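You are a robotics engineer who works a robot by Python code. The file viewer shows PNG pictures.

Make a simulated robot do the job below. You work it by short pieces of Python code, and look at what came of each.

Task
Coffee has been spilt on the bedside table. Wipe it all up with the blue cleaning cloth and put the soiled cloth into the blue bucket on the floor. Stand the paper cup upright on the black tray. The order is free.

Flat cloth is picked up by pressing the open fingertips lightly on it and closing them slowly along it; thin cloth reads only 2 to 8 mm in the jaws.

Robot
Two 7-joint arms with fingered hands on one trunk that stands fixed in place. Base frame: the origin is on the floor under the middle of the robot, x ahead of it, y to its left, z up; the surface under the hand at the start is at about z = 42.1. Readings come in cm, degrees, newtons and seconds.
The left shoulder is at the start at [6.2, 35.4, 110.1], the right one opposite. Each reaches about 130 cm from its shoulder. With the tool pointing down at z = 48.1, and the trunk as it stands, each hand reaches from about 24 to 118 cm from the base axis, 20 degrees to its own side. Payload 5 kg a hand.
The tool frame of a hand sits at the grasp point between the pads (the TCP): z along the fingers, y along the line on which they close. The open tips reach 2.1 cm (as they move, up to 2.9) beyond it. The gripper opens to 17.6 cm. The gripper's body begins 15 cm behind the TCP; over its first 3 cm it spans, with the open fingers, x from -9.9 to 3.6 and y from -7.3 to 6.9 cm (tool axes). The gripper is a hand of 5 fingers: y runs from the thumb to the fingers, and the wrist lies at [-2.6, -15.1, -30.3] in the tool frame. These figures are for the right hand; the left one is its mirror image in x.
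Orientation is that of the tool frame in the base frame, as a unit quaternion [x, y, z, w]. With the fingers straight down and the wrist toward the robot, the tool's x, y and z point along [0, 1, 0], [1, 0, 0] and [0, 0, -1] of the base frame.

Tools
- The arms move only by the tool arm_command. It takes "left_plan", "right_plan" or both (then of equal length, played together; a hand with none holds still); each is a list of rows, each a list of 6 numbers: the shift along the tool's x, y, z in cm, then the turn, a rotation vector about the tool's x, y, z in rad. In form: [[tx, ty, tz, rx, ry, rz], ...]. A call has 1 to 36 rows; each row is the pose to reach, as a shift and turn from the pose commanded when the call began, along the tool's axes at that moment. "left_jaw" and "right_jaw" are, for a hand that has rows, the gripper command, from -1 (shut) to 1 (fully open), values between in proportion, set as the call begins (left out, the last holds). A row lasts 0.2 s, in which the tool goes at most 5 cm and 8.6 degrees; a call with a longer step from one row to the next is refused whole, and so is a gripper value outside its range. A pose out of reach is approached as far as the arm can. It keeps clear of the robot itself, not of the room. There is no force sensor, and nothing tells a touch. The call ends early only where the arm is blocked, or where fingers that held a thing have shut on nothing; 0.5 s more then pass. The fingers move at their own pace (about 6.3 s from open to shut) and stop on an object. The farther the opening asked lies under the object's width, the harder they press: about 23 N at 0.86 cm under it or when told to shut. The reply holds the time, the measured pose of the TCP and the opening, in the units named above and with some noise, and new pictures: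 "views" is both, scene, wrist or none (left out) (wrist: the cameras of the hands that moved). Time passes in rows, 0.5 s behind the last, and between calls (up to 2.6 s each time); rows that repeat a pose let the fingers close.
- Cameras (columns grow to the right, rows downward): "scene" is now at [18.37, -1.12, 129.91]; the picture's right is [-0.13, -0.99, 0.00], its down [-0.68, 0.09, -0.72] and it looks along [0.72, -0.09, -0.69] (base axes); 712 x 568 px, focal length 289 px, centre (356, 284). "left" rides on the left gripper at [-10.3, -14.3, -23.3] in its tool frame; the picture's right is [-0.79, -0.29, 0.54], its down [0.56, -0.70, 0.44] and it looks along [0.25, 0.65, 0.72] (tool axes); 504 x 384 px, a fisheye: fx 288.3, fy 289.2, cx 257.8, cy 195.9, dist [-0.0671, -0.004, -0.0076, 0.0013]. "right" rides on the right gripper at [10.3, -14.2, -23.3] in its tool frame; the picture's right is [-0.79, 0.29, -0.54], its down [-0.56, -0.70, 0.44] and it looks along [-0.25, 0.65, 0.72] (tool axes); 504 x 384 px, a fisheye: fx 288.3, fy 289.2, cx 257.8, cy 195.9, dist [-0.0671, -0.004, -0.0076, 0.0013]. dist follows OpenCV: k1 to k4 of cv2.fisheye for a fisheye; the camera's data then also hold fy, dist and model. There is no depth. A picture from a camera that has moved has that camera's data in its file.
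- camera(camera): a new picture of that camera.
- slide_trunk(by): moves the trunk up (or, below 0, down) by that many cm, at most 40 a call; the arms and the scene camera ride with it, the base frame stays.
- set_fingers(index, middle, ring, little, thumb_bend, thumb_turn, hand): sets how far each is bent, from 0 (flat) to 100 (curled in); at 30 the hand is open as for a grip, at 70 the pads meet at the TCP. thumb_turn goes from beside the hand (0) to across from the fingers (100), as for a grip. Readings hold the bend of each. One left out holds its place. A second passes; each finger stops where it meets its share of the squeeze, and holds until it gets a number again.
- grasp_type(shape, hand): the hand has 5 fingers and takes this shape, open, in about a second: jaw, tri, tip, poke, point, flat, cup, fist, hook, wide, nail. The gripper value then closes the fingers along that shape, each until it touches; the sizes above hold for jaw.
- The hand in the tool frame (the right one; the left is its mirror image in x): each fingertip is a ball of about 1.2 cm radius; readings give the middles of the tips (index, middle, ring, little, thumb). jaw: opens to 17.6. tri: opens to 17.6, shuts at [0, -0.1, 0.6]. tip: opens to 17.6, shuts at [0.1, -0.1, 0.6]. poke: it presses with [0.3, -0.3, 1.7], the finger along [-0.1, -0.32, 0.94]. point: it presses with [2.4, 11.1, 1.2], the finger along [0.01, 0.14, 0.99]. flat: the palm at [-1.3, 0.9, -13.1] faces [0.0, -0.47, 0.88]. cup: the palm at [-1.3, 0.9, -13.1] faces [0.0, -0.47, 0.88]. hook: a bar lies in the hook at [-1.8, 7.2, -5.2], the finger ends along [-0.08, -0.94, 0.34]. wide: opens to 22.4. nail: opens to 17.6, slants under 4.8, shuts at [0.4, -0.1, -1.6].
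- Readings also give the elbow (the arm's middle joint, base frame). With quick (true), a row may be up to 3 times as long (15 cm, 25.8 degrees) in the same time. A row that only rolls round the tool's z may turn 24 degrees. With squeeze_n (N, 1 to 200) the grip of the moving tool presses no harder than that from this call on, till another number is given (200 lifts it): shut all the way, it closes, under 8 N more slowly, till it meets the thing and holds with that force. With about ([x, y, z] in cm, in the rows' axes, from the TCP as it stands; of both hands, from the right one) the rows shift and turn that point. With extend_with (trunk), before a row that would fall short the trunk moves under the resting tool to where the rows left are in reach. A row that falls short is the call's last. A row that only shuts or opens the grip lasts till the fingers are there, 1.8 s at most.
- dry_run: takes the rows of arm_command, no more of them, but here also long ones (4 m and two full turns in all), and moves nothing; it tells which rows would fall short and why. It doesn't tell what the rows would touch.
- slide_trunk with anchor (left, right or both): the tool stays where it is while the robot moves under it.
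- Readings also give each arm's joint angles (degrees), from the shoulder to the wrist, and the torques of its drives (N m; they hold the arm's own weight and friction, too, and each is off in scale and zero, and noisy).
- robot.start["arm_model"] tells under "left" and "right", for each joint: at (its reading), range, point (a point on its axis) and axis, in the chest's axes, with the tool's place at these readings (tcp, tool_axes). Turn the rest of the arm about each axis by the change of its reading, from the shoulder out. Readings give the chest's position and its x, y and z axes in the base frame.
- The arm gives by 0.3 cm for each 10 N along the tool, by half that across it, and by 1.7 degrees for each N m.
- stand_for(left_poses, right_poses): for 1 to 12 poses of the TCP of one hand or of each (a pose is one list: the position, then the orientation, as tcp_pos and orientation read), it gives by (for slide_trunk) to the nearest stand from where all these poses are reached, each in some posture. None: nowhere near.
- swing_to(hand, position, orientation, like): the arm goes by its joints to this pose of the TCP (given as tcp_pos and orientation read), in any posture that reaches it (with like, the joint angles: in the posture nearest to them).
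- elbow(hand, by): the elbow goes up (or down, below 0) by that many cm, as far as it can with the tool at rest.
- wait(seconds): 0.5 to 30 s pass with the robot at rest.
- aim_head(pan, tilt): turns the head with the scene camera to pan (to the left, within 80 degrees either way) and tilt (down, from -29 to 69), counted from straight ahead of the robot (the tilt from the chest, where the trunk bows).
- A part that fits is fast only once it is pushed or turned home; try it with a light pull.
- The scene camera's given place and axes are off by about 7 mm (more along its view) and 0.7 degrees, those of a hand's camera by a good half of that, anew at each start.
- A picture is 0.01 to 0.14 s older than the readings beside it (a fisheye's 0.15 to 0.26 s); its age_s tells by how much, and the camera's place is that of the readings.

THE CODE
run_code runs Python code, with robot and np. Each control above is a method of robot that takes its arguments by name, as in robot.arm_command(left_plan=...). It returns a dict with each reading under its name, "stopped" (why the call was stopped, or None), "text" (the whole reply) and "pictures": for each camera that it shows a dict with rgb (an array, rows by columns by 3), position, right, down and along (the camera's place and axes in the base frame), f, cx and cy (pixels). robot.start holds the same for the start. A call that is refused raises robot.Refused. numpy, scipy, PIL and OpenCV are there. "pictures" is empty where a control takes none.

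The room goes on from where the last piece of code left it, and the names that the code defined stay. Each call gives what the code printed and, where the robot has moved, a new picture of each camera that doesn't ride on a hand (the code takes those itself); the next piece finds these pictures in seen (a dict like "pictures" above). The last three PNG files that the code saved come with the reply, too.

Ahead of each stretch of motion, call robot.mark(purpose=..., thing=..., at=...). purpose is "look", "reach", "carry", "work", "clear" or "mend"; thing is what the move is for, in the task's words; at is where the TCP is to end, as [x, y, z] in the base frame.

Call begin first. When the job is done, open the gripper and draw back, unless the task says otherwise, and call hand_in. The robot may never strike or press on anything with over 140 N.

Request:
begin()

```text
The code runs in /workdir/runs/start0.
time: 0.0
left_tcp_pos: [83.33, 25.97, 70.63]
left_orientation: [0.707, 0.707, -0.001, -0.001]
left_grip_width: 17.57
left_shape: jaw
left_bend: [30.0, 30.0, 30.0, 30.0, 30.0, 97.0]
left_fingertips: [[-1.04, 9.93, 0.67], [1.94, 10.0, 0.71], [4.82, 10.06, 0.01], [7.51, 9.83, -3.21], [-0.02, -10.14, 0.44]]
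left_joint angles: [40.6, 2.4, -10.1, 109.5, 1.3, -102.5, 10.5]
left_joint torques: [62.59, -2.69, 6.0, 30.28, -0.18, 5.0, -0.17]
left_elbow: [35.13, 36.83, 69.33]
right_tcp_pos: [83.0, -38.61, 63.95]
right_orientation: [0.707, 0.707, -0.001, 0.0]
right_grip_width: 17.58
right_shape: jaw
right_bend: [30.0, 30.0, 30.0, 30.0, 30.0, 97.0]
right_fingertips: [[1.16, 9.99, 0.62], [-1.86, 9.97, 0.75], [-4.8, 10.09, 0.01], [-7.56, 9.87, -3.16], [0.05, -10.06, 0.48]]
right_joint angles: [37.4, 28.1, -17.3, 107.9, 23.1, -88.8, 23.2]
right_joint torques: [71.72, 10.91, 16.91, 30.2, -2.14, 5.48, -0.35]
right_elbow: [30.01, -57.87, 72.33]
trunk travel left (down, up): [-26.2, 53.9]
chest position: [5.84, 0.02, 110.34]
chest axes: [[0.9837, -0.0002, -0.18], [0.0002, 1.0, 0.0], [0.18, 0.0, 0.9837]]
head pan, tilt: [-7.2, 42.8]
at 0 s; pictures: scene
```

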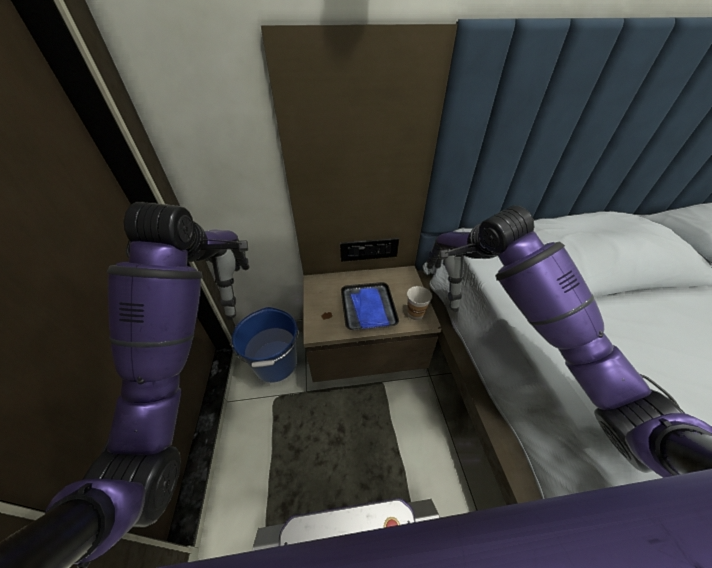

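```python
from PIL import Image
import cv2, json
print(robot.start.keys())
print(robot.start['arm_model'])
P={}
for c in ['scene','left','right']:
    r=robot.camera(camera=c)
    P[c]=r['pictures'][c]
    print(c,{k:v for k,v in P[c].items() if k!='rgb'})
im=Image.fromarray(P['scene']['rgb']).crop((220,230,480,400)).resize((1300,850),Image.BICUBIC); im.save('a.png')
Image.fromarray(P['left']['rgb']).resize((1008,768),Image.BICUBIC).save('b.png')
Image.fromarray(P['right']['rgb']).resize((1008,768),Image.BICUBIC).save('c.png')
```

```text
dict_keys(['stopped', 'text', 'time', 'left_tcp_pos', 'left_orientation', 'left_grip_width', 'left_shape', 'left_bend', 'left_fingertips', 'left_joint angles', 'left_joint torques', 'left_elbow', 'right_tcp_pos', 'right_orientation', 'right_grip_width', 'right_shape', 'right_bend', 'right_fingertips', 'right_joint angles', 'right_joint torques', 'right_elbow', 'trunk travel left (down, up)', 'chest position', 'chest axes', 'head pan, tilt', 'pictures', 'arm_model'])
{'left': {'at': [40.64, 2.45, -10.06, 109.47, 1.27, -102.48, 10.55], 'range': [[-66.0, 170.0], [-23.0, 147.0], [-147.0, 147.0], [2.0, 144.0], [-164.0, 164.0], [-115.0, 115.0], [-172.0, 172.0]], 'point': [[0.42, 26.84, -0.16], [0.42, 35.41, -0.16], [10.32, 36.05, -11.38], [36.17, 36.9, -35.17], [46.45, 34.2, -24.3], [61.48, 28.6, 2.61], [65.58, 28.6, -1.06]], 'axis': [[0.0, -1.0, 0.0], [0.7494, 0.0, 0.6621], [-0.6615, -0.0427, 0.7487], [-0.103, -0.9837, -0.1471], [-0.4798, 0.1787, -0.859], [-0.1223, -0.9831, -0.1362], [-0.7446, 0.0001, 0.6675]], 'slides': [False, False, False, False, False, False, False], 'tcp': [82.11, 25.97, -24.17], 'tool_axes': [[0.0001, 1.0, -0.0001], [0.9812, -0.0001, 0.1929], [0.1929, -0.0001, -0.9812]]}, 'right': {'at': [37.43, 28.1, -17.28, 107.88,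 23.07, -88.84, 23.18], 'range': [[-66.0, 170.0], [-23.0, 147.0], [-147.0, 147.0], [2.0, 144.0], [-164.0, 164.0], [-115.0, 115.0], [-172.0, 172.0]], 'point': [[0.42, -26.84, -0.16], [0.42, -35.41, -0.16], [8.6, -42.46, -10.54], [30.76, -57.96, -32.97], [42.88, -53.5, -24.96], [62.57, -41.16, -3.94], [66.66, -41.16, -7.61]], 'axis': [[0.0, -1.0, 0.0], [-0.7852, 0.0, -0.6192], [0.5462, -0.471, -0.6927], [-0.0452, -0.8423, 0.5371], [0.6284, 0.3939, 0.6708], [0.2627, -0.9191, 0.2937], [0.7448, -0.0004, -0.6672]], 'slides': [False, False, False, False, False, False, False], 'tcp': [83.21, -38.55, -30.72], 'tool_axes': [[-0.0001, 1.0, -0.0006], [0.9811, 0.0002, 0.1933], [0.1933, -0.0006, -0.9811]]}}
scene {'position': array([ 18.37,  -1.12, 129.91]), 'right': array([-0.1255, -0.9921,  0.0018]), 'down': array([-0.6845,  0.0853, -0.724 ]), 'along': array([ 0.7182, -0.0921, -0.6898]), 'f': 289.0, 'cx': 356.0, 'cy': 284.0, 'age_s': 0.019}
left {'position': array([69.11, 15.74, 93.81]), 'right': array([-0.2891, -0.7905, -0.5399]), 'down': array([-0.7015,  0.5587, -0.4424]), 'along': array([ 0.6513,  0.2508, -0.7161]), 'f': 288.3, 'cx': 257.8, 'cy': 195.9, 'fy': 289.2, 'dist': array([-0.0671, -0.004 , -0.0076,  0.0013]), 'model': 'fisheye', 'age_s': 0.177}
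right {'position': array([ 68.79, -28.31,  87.33]), 'right': array([ 0.287 , -0.7914,  0.5397]), 'down': array([-0.7021, -0.5572, -0.4435]), 'along': array([ 0.6516, -0.2516, -0.7156]), 'f': 288.3, 'cx': 257.8, 'cy': 195.9, 'fy': 289.2, 'dist': array([-0.0671, -0.004 , -0.0076,  0.0013]), 'model': 'fisheye', 'age_s': 0.214}
at 0 s; pictures: a.png, b.png, c.png
```

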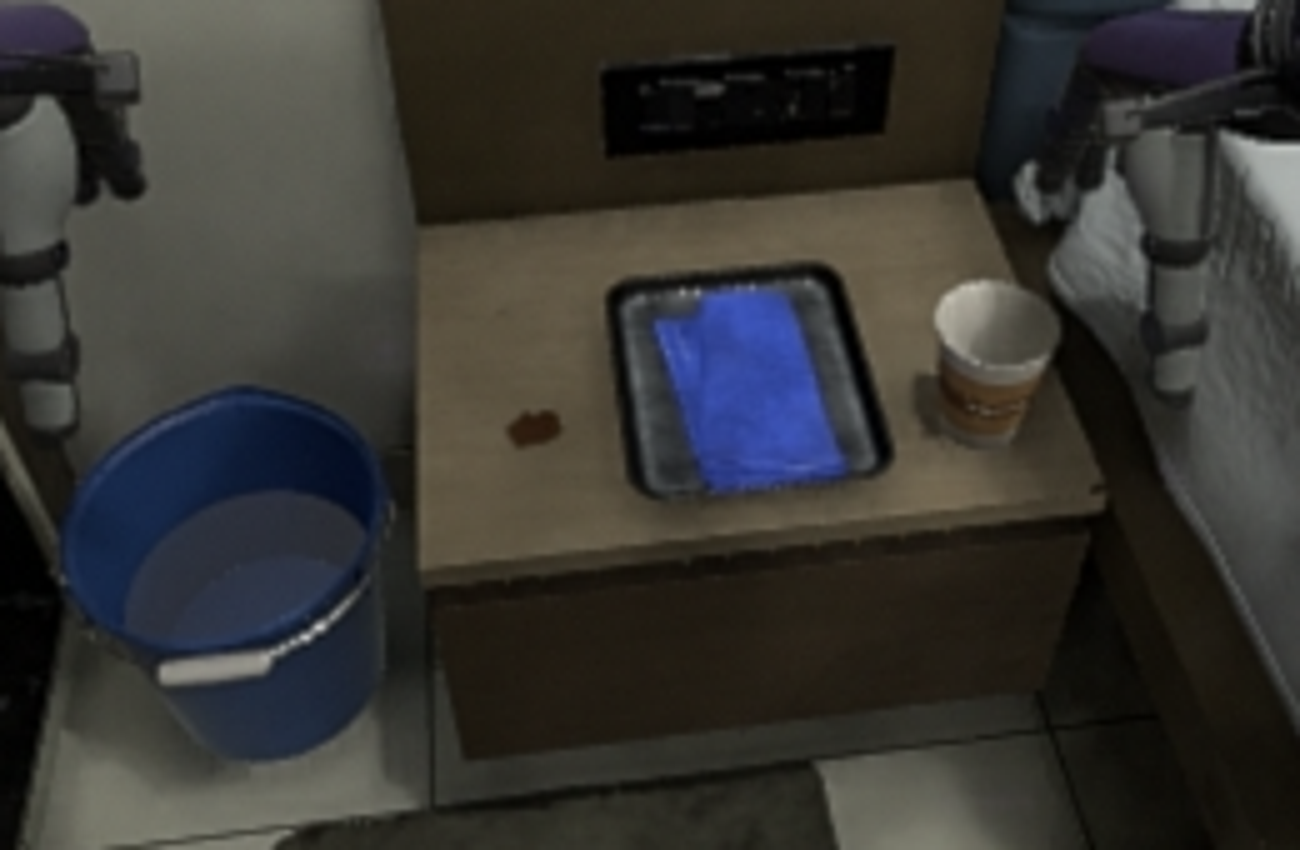

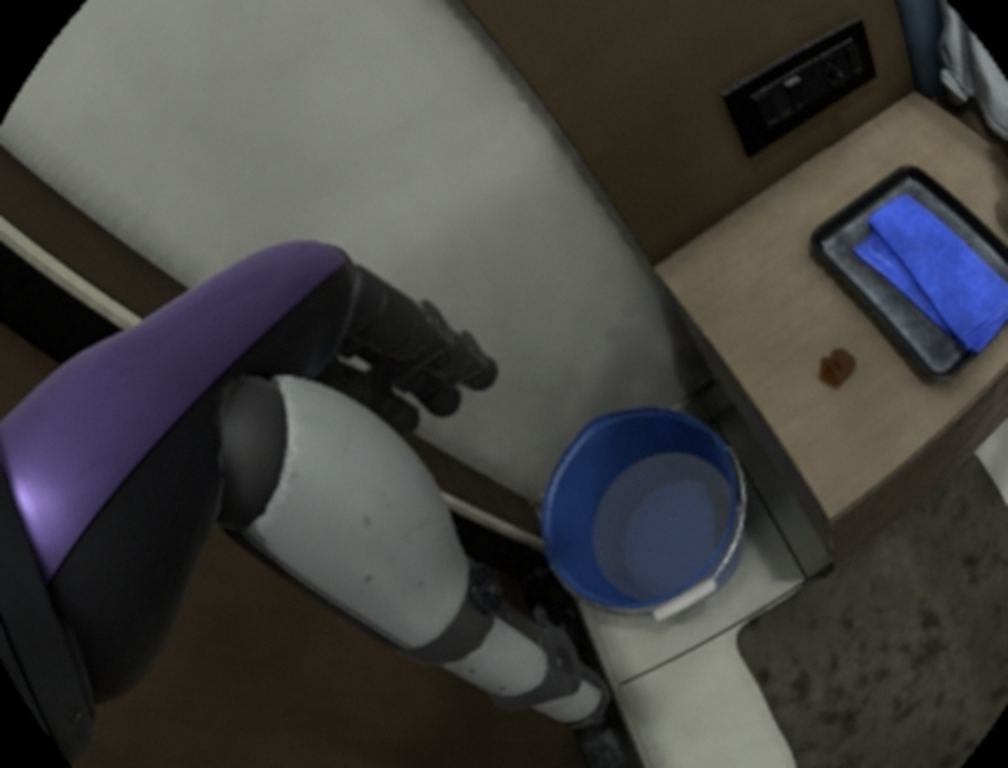

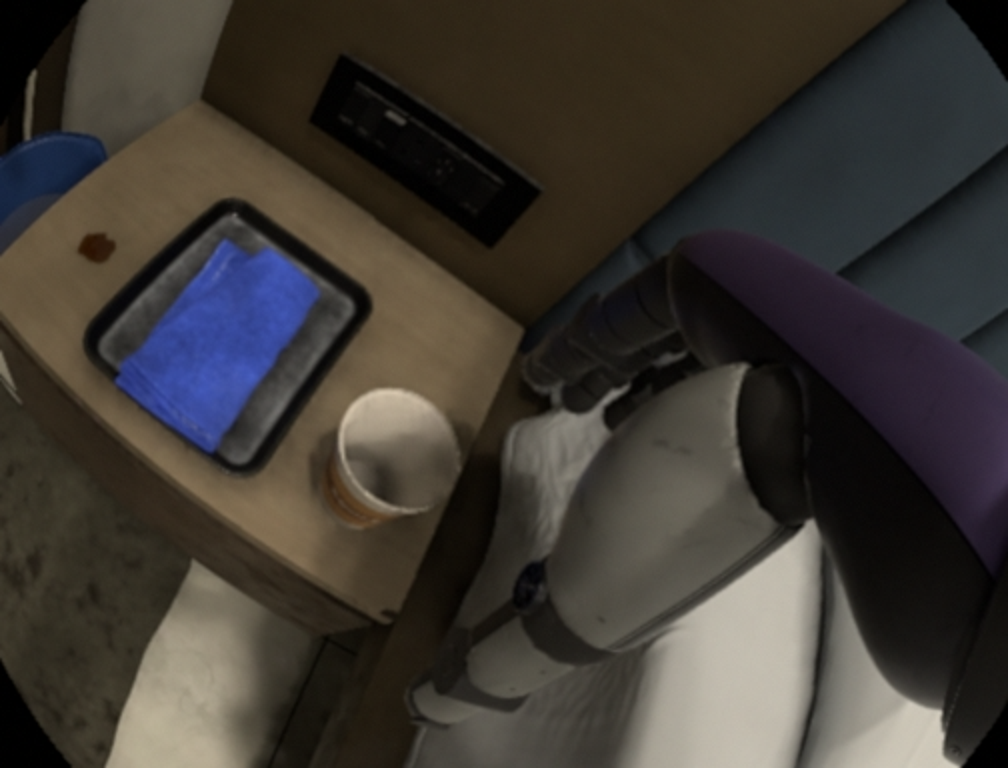

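```python
from scipy.spatial.transform import Rotation as Rot, Slerp
def ray(p,u,v):
    if 'dist' in p and p.get('model')=='fisheye':
        K=np.array([[p['f'],0,p['cx']],[0,p['fy'],p['cy']],[0,0,1]])
        x,y=cv2.fisheye.undistortPoints(np.array([[[u,v]]],float),K,np.array(p['dist'],float))[0,0]
    else:
        x=(u-p['cx'])/p['f']; y=(v-p['cy'])/p['f']
    d=x*p['right']+y*p['down']+p['along']
    return np.array(p['position'],float), d/np.linalg.norm(d)
def onz(p,u,v,z):
    o,d=ray(p,u,v); return o+d*(z-o[2])/d[2]
def proj(p,X):
    X=np.atleast_2d(np.array(X,float))-p['position']
    x=X@p['right'];y=X@p['down'];z=X@p['along']
    if p.get('model')=='fisheye':
        r=np.hypot(x,y); th=np.arctan2(r,z); k=p['dist']
        td=th*(1+k[0]*th**2+k[1]*th**4+k[2]*th**6+k[3]*th**8)
        s=td/np.maximum(r,1e-9)
        return np.stack([p['cx']+p['f']*x*s,p['cy']+p['fy']*y*s],1)
    return np.stack([p['cx']+p['f']*x/z,p['cy']+p['f']*y/z],1)
def tri(obs):
    A=np.zeros((3,3));b=np.zeros(3);R=[]
    for p,u,v in obs:
        o,d=ray(p,u,v);M=np.eye(3)-np.outer(d,d);A+=M;b+=M@o;R.append((o,M))
    X=np.linalg.solve(A,b)
    return X.round(2),[round(float(np.linalg.norm(M@(X-o))),2) for o,M in R]
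def avg(c,n=8):
    ps=[robot.camera(camera=c)['pictures'][c] for i in range(n)]
    p=dict(ps[-1]); p['rgb']=np.mean([q['rgb'].astype(float) for q in ps],0).round().astype(np.uint8)
    for k in ['position','right','down','along']: p[k]=np.mean([q[k] for q in ps],0)
    return p
def ortho(p,z,x0,x1,y0,y1,s=15,grid=True,gain=1.0):
    # top view: up=+x, left=+y
    xs=np.arange(x1,x0,-1/s); ys=np.arange(y1,y0,-1/s)
    X,Y=np.meshgrid(xs,ys,indexing='ij')
    uv=proj(p,np.stack([X.ravel(),Y.ravel(),np.full(X.size,z)],1)).astype(np.float32)
    im=cv2.remap(np.ascontiguousarray(p['rgb']),uv[:,0].reshape(X.shape),uv[:,1].reshape(X.shape),cv2.INTER_CUBIC)
    im=np.clip(im.astype(float)*gain,0,255).astype(np.uint8)
    if grid:
        ov=im.copy()
        for x in range(int(np.ceil(x0/5)*5),int(x1)+1,5):
            r=int((x1-x)*s); cv2.line(ov,(0,r),(im.shape[1],r),(255,255,0),1)
        for y in range(int(np.ceil(y0/5)*5),int(y1)+1,5):
            c=int((y1-y)*s); cv2.line(ov,(c,0),(c,im.shape[0]),(255,255,0),1)
        im=cv2.addWeighted(ov,0.25,im,0.75,0)
        for x in range(int(np.ceil(x0/5)*5),int(x1)+1,5):
            cv2.putText(im,str(x),(2,int((x1-x)*s)-2),0,0.45,(255,255,0),1)
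        for y in range(int(np.ceil(y0/5)*5),int(y1)+1,5):
            cv2.putText(im,str(y),(int((y1-y)*s)+2,12),0,0.45,(255,255,0),1)
    return im
def crop(p,box,s,name,gain=1.0):
    a=np.clip(p['rgb'].astype(float)*gain,0,255).astype(np.uint8)
    Image.fromarray(a).crop(box).resize((int((box[2]-box[0])*s),int((box[3]-box[1])*s)),Image.BICUBIC).save(name)
P0={c:avg(c) for c in ['scene','left','right']}
S,L,R_=P0['scene'],P0['left'],P0['right']
sc=lambda u,v:(S,220+u/5-0.5,230+v/5-0.5)
l=lambda u,v:(L,u/2-0.5,v/2-0.5)
r=lambda u,v:(R_,u/2-0.5,v/2-0.5)
print('stain',tri([sc(535,427),l(837,367),r(98,247)]))
print('back left',tri([sc(418,226),l(657,267),r(201,101)]))
print('back right',tri([sc(975,180),l(915,93),r(524,327)]))
print('front left',tri([sc(421,574),l(832,518)]))
print('front right',tri([sc(1107,493),r(397,613)]))
print('cloth FR',tri([sc(848,474),r(211,452)]))
print('cloth FL',tri([sc(711,490),r(116,381),l(976,353)]))
print('cloth BL',tri([sc(655,322),r(224,240),l(856,250)]))
print('cloth BR',tri([sc(786,293),r(320,290),l(907,195)]))
for c,n in [(S,'a'),(L,'b'),(R_,'c')]:
    Image.fromarray(ortho(c,42.1,70,120,-50,12,s=16,gain=1.4)).save(n+'.png')
```

```text
stain (array([94.11,  1.35, 41.79]), [0.4, 0.26, 0.19])
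back left (array([119.62,  10.41,  41.95]), [0.38, 0.19, 0.19])
back right (array([120.04, -42.2 ,  41.21]), [0.1, 0.18, 0.22])
front left (array([82.48, 10.32, 39.61]), [0.17, 0.17])
front right (array([ 82.11, -41.99,  41.56]), [0.06, 0.06])
cloth FR (array([ 84.3 , -22.04,  44.35]), [0.1, 0.1])
cloth FL (array([ 84.44, -11.46,  43.7 ]), [0.33, 0.25, 0.26])
cloth BL (array([103.22,  -9.45,  43.09]), [0.24, 0.14, 0.17])
cloth BR (array([104.97, -20.93,  43.24]), [0.23, 0.14, 0.13])
at 0 s; pictures: a.png, b.png, c.png
```

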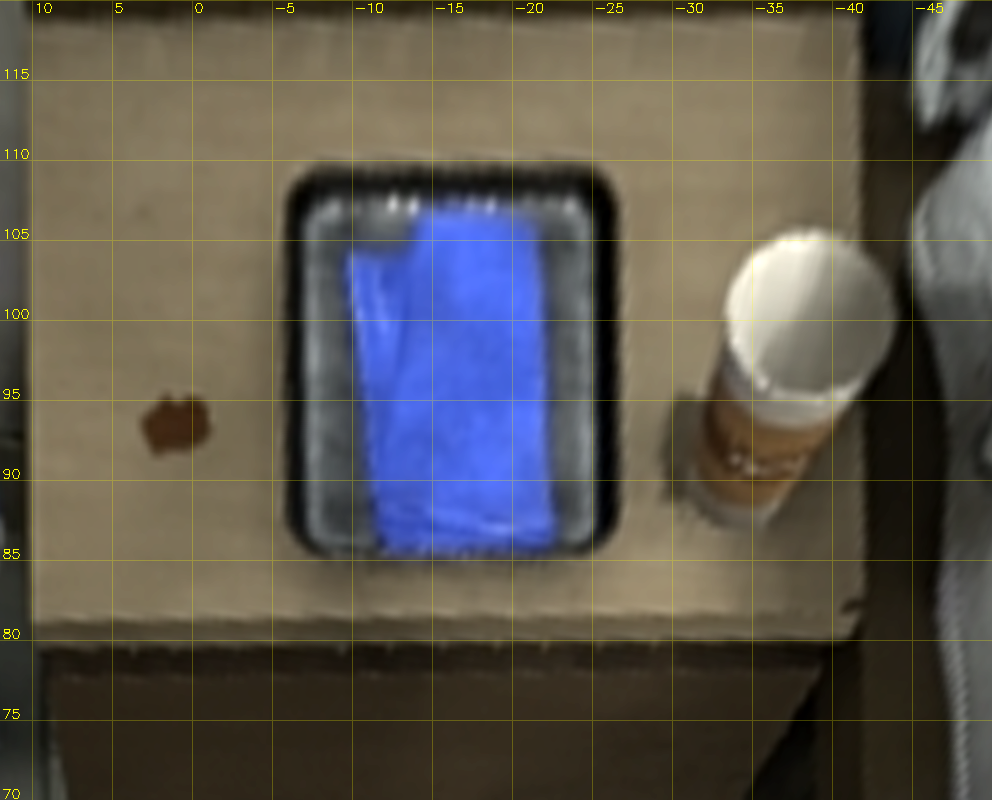

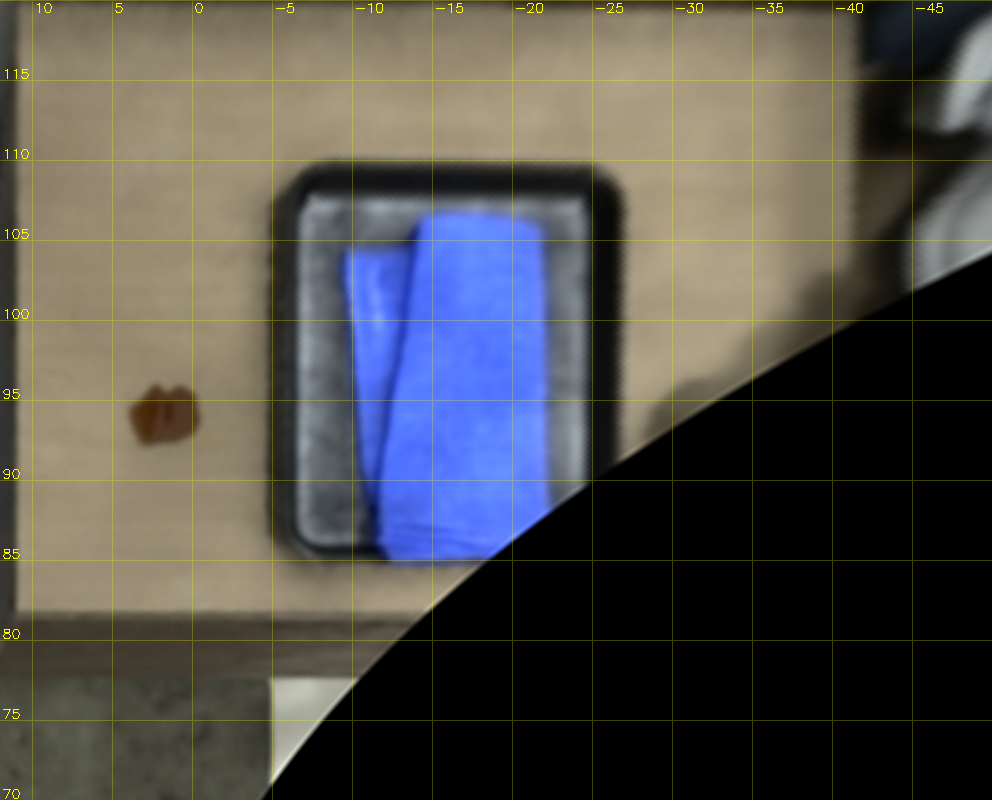

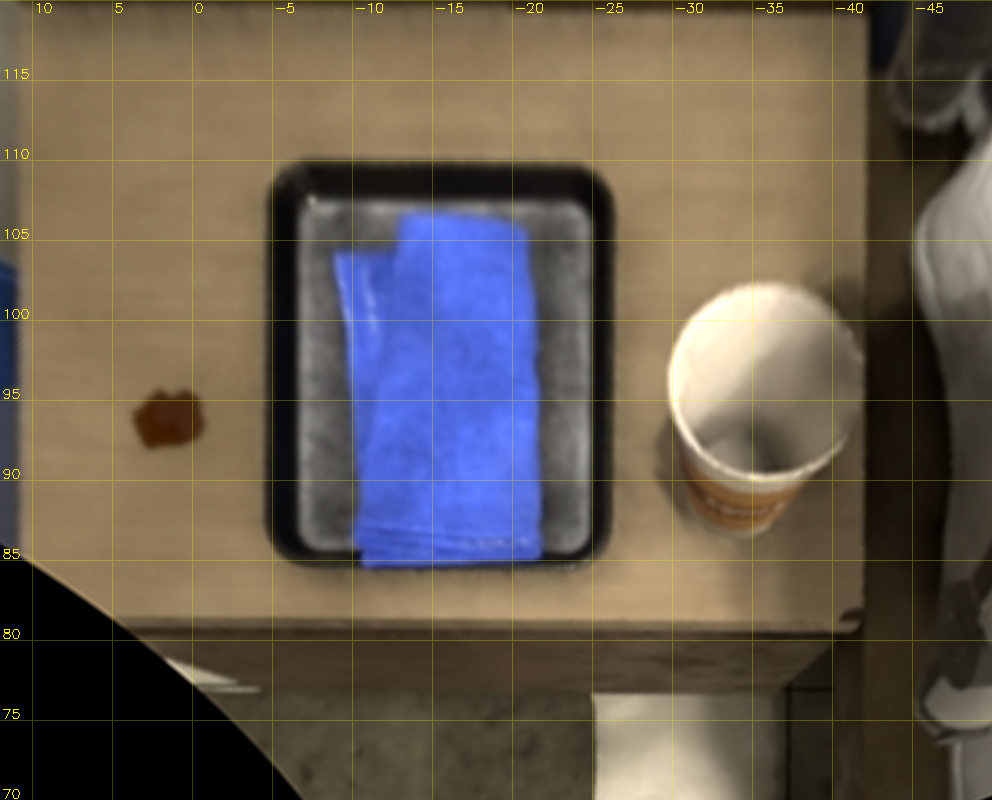

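```python
crop(R_,(20,80,250,330),5,'a.png',1.5)
crop(L,(250,170,430,350),6,'b.png',1.6)
crop(S,(215,290,325,400),9,'c.png',1.6)
```

```text
at 0 s; pictures: a.png, b.png, c.png
```

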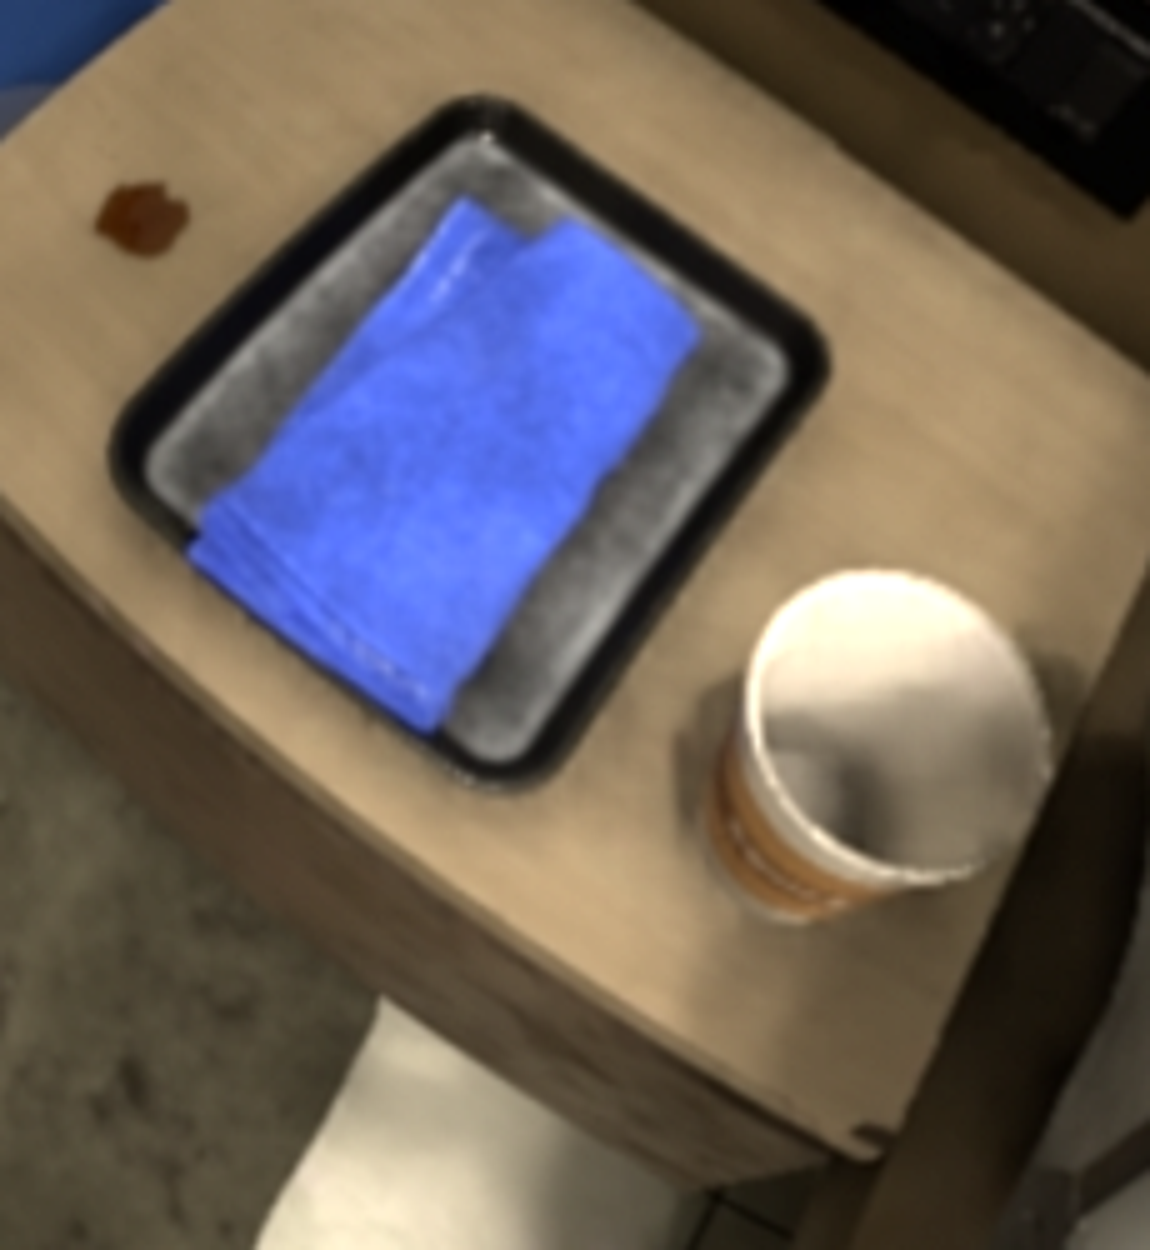

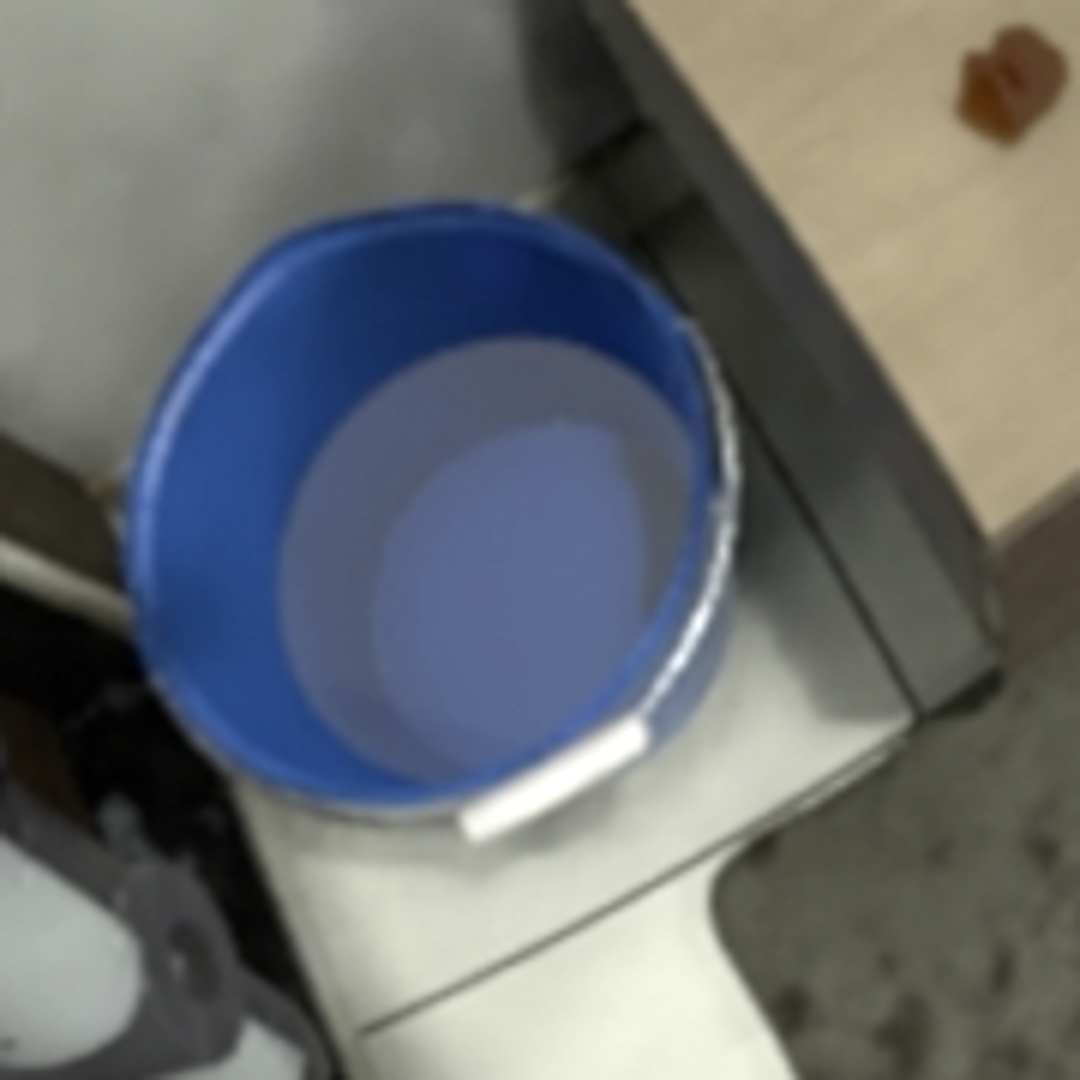

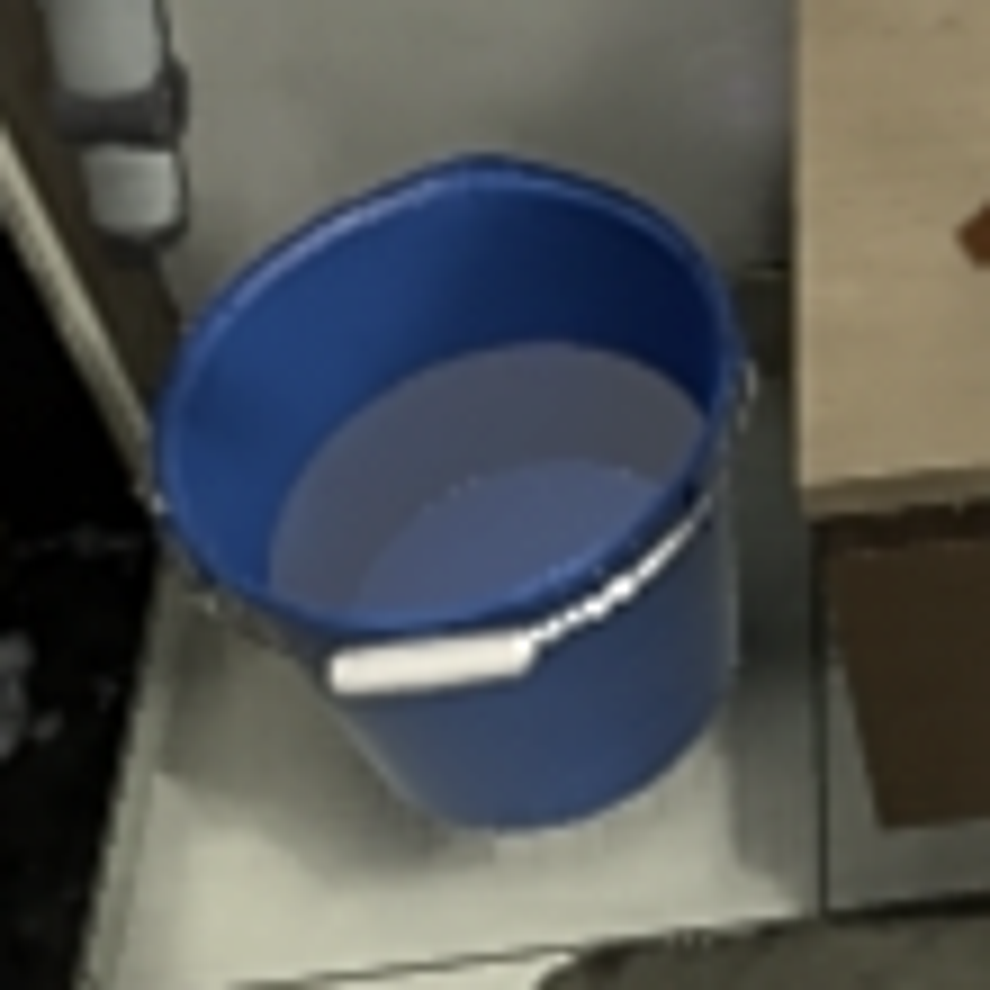

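```python
from scipy.optimize import least_squares
def fitcirc(obs,x0):
    def res(q):
        return [np.linalg.norm(onz(p,u,v,q[2])[:2]-q[:2])-q[3] for p,u,v in obs]
    s=least_squares(res,x0); return s.x.round(2),np.round(s.fun,2)
lb=lambda u,v:(L,250+u/6-0.5,170+v/6-0.5)
sb=lambda u,v:(S,215+u/9-0.5,290+v/9-0.5)
print('bucket',fitcirc([lb(125,550),lb(160,680),lb(260,780),lb(400,812),lb(620,715),lb(715,530),lb(695,340),lb(590,235),lb(160,410),sb(155,450),sb(210,590),sb(380,640),sb(600,580),sb(735,400),sb(690,230),sb(220,300)],[98,28,26,14]))
print('handle',tri([lb(470,825),sb(335,675)]),tri([lb(643,733),sb(530,652)]))
ra=lambda u,v:(R_,20+u/5-0.5,80+v/5-0.5)
print('cup',fitcirc([ra(870,567),ra(745,700),ra(780,610),ra(775,800),ra(850,868),ra(930,885),ra(1050,770),ra(1020,660),ra(960,595),sc(934,320),sc(990,280),sc(1060,325),sc(1005,371),sc(955,357),sc(1040,297)],[90,-34,53,4.5]))
print('cup base front',onz(*ra(790,927),42.1),onz(*ra(712,850),42.1),onz(*sc(985,447),42.1))
print('tray corners', tri([ra(480,93),sc(612,282),l(812,238)]),tri([ra(830,365),sc(835,264),l(910,166)]), tri([ra(108,450),sc(640,497),l(940,381)]),tri([ra(490,793),sc(892,468)]))
for c,n in [(S,'a'),(L,'b')]:
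    Image.fromarray(ortho(c,26,70,125,0,60,s=14,gain=1.6)).save(n+'.png')
crop(L,(380,70,504,200),8,'c.png',1.2)
```

```text
bucket (array([104.13,  30.6 ,  21.78,  15.02]), array([ 0.68,  0.39,  0.21,  0.16,  0.24, -0.07, -0.03, -0.21,  0.45,
       -0.82, -0.27, -0.24,  0.26, -0.03,  0.  , -0.73]))
handle (array([88.88, 34.85, 20.09]), [0.31, 0.31]) (array([88.49, 25.8 , 20.71]), [0.48, 0.48])
cup (array([ 89.17, -33.79,  53.65,   4.65]), array([-0.07, -0.13, -0.22,  0.01,  0.13,  0.15,  0.05, -0.13, -0.05,
        0.18,  0.27, -0.21, -0.19,  0.2 ,  0.01]))
cup base front [ 86.65753022 -35.60017366  42.1       ] [ 87.52993709 -32.02027424  42.1       ] [ 87.23707585 -33.84161157  42.1       ]
tray corners (array([107.89,  -6.33,  43.65]), [0.09, 0.18, 0.1]) (array([108.57, -26.08,  42.32]), [0.42, 0.34, 0.17]) (array([85.12, -6.12, 43.24]), [0.26, 0.43, 0.22]) (array([ 83.27, -24.99,  45.89]), [0.11, 0.11])
at 0 s; pictures: a.png, b.png, c.png
```

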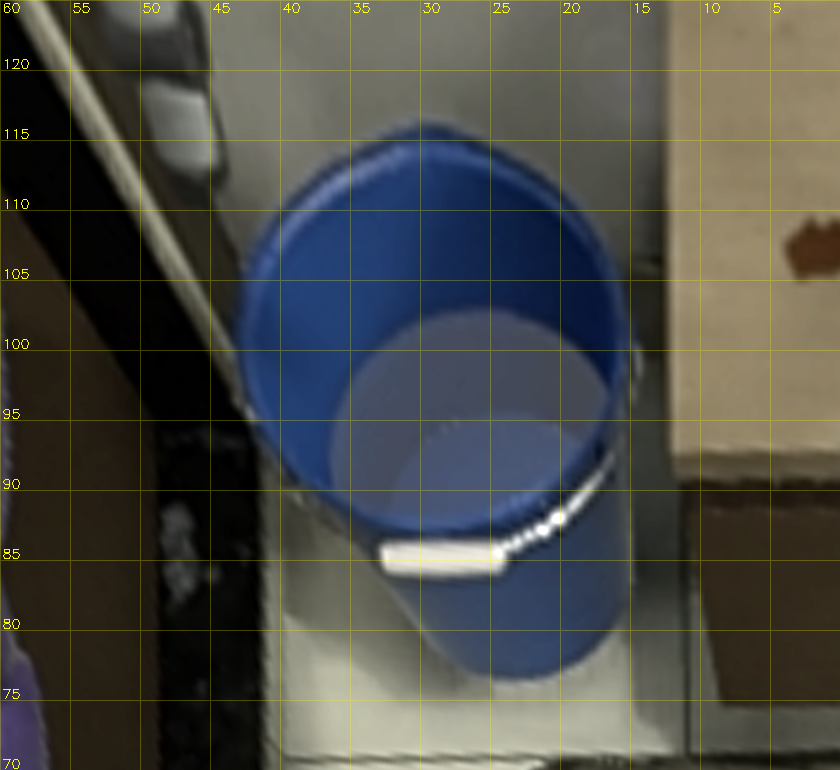

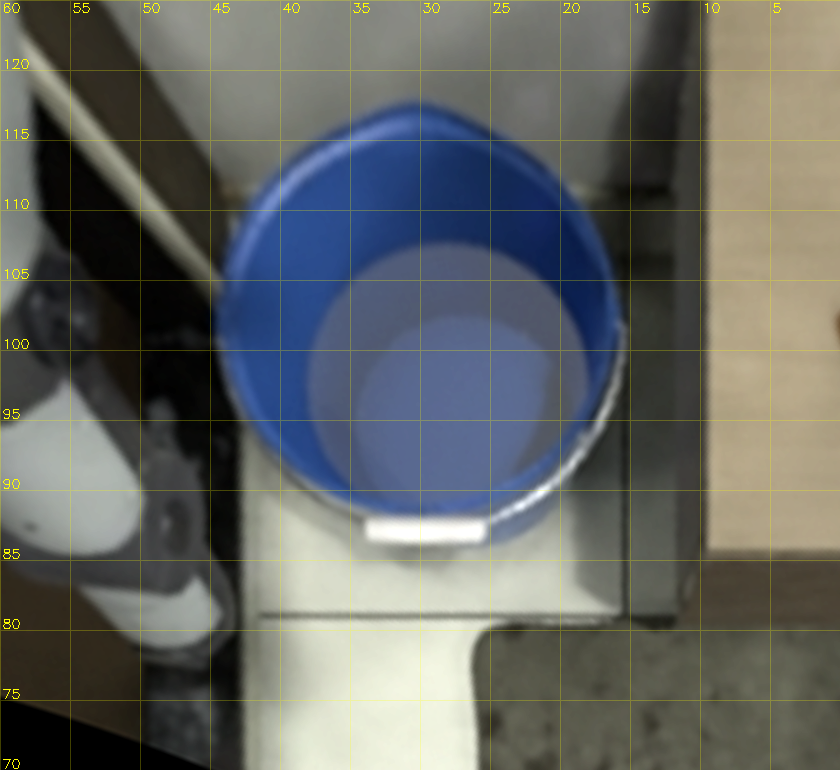

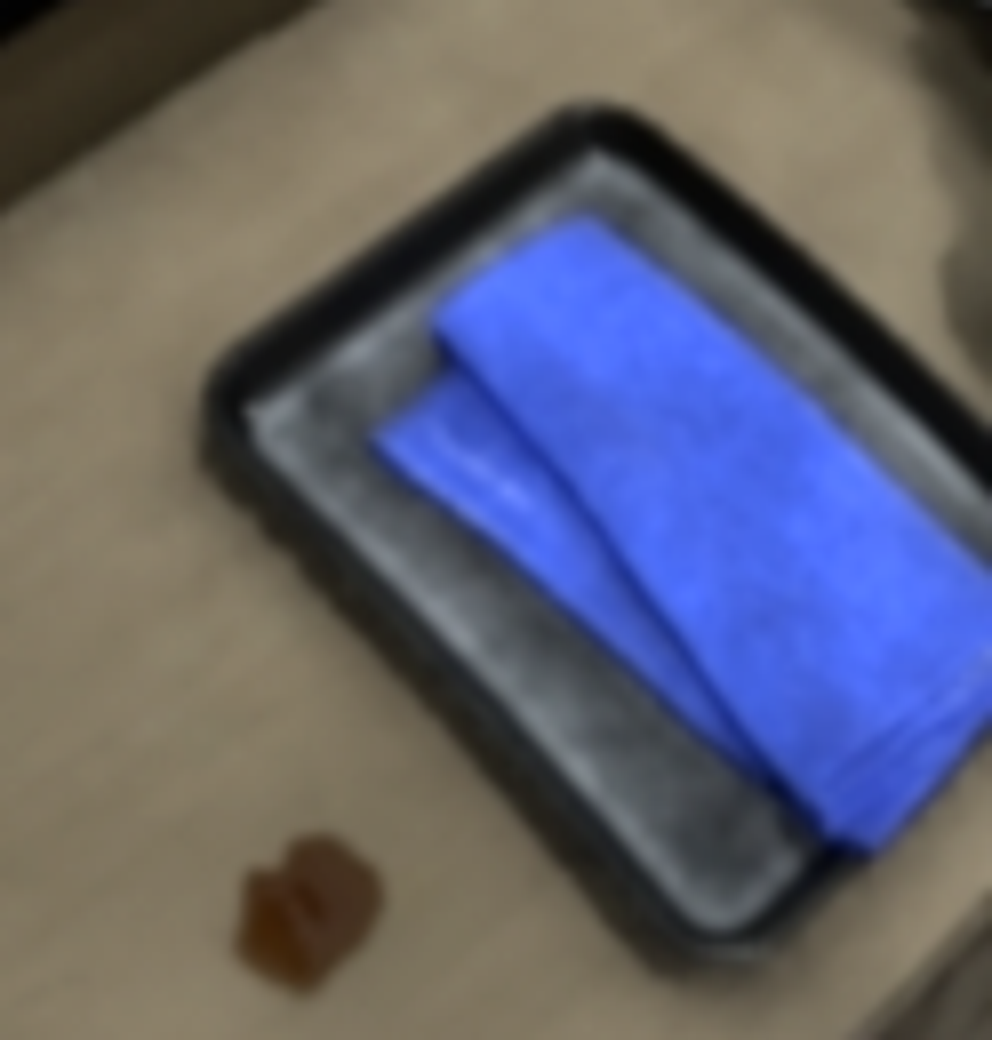

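```python
Rd=Rot.from_matrix(np.array([[0,1,0],[1,0,0],[0,0,-1.]]).T)
def ori(yaw=0,pitch=0,roll=0):
    # pitch>0: fingers point forward (away from the robot)
    return Rot.from_euler('z',yaw,degrees=True)*Rot.from_euler('y',-pitch,degrees=True)*Rot.from_euler('x',roll,degrees=True)*Rd
pose=lambda p,R:list(map(float,p))+list(map(float,R.as_quat()))
r_=robot.stand_for(left_poses=[pose([95.5,-17,45],Rd),pose([105,1,44],Rd),pose([86,1,44],Rd),pose([102,30,38],Rd)],right_poses=[pose([89.2,-33.6,51],Rd),pose([96,-16,52],Rd),pose([96,-16,66],Rd)])
print(r_['text'])
cmd={h:[np.array(robot.start[h+'_tcp_pos'],float),Rd] for h in ['left','right']}
def rel(h,p,R):
    p0,R0=cmd[h]
    return list(map(float,R0.inv().apply(np.array(p,float)-p0)))+list(map(float,(R0.inv()*R).as_rotvec()))
print(robot.dry_run(left_plan=[rel('left',[95.5,-17,52],Rd),rel('left',[95.5,-17,45],Rd),rel('left',[105,1,44],Rd),rel('left',[102,30,38],Rd)])['text'])
print(robot.camera(camera='scene')['text'])
```

```text
by: -20.0
every row is in reach
left fingertips at the last pose, as now bent (base frame): [[111.8, 28.9, 37.4], [111.8, 31.9, 37.3], [111.9, 34.8, 38.0], [111.6, 37.5, 41.2], [91.7, 30.0, 37.7]]
taken
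at 0 s; pictures: scene
```

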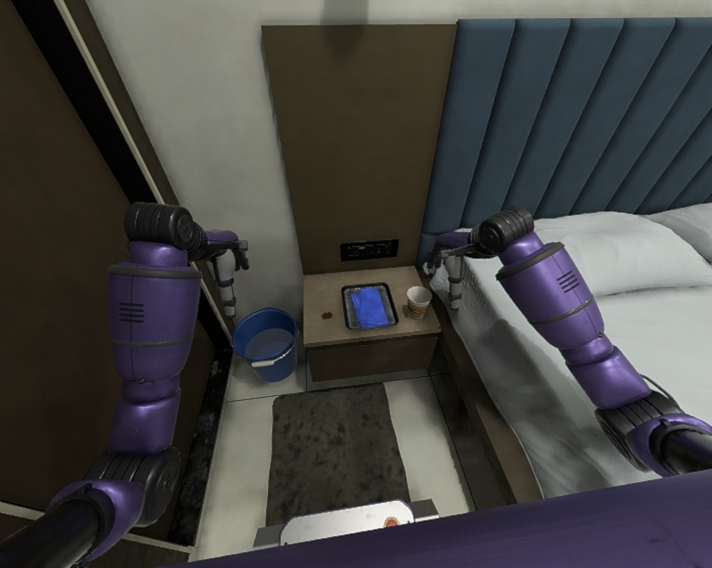

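```python
crop(S,(400,180,712,520),3.5,'a.png',1.1)
crop(R_,(180,150,504,384),3.5,'b.png',1.2)
crop(L,(420,0,504,90),8,'c.png',1.5)
for nm,lp,rp in [('cloth',[pose([95.5,-17,45],Rd)],None),('wipe',[pose([103,1,44],Rd)],None),('bucket',[pose([102,30,38],ori(0,15))],None),('cup',None,[pose([89.2,-33.6,51],Rd),pose([96,-16,52],Rd)])]:
    kw={}
    if lp: kw['left_poses']=lp
    if rp: kw['right_poses']=rp
    print(nm,robot.stand_for(**kw)['text'])
```

```text
cloth by: -20.0
wipe by: -20.0
bucket by: -20.0
cup by: -10.0
at 0 s; pictures: scene, a.png, b.png, c.png
```

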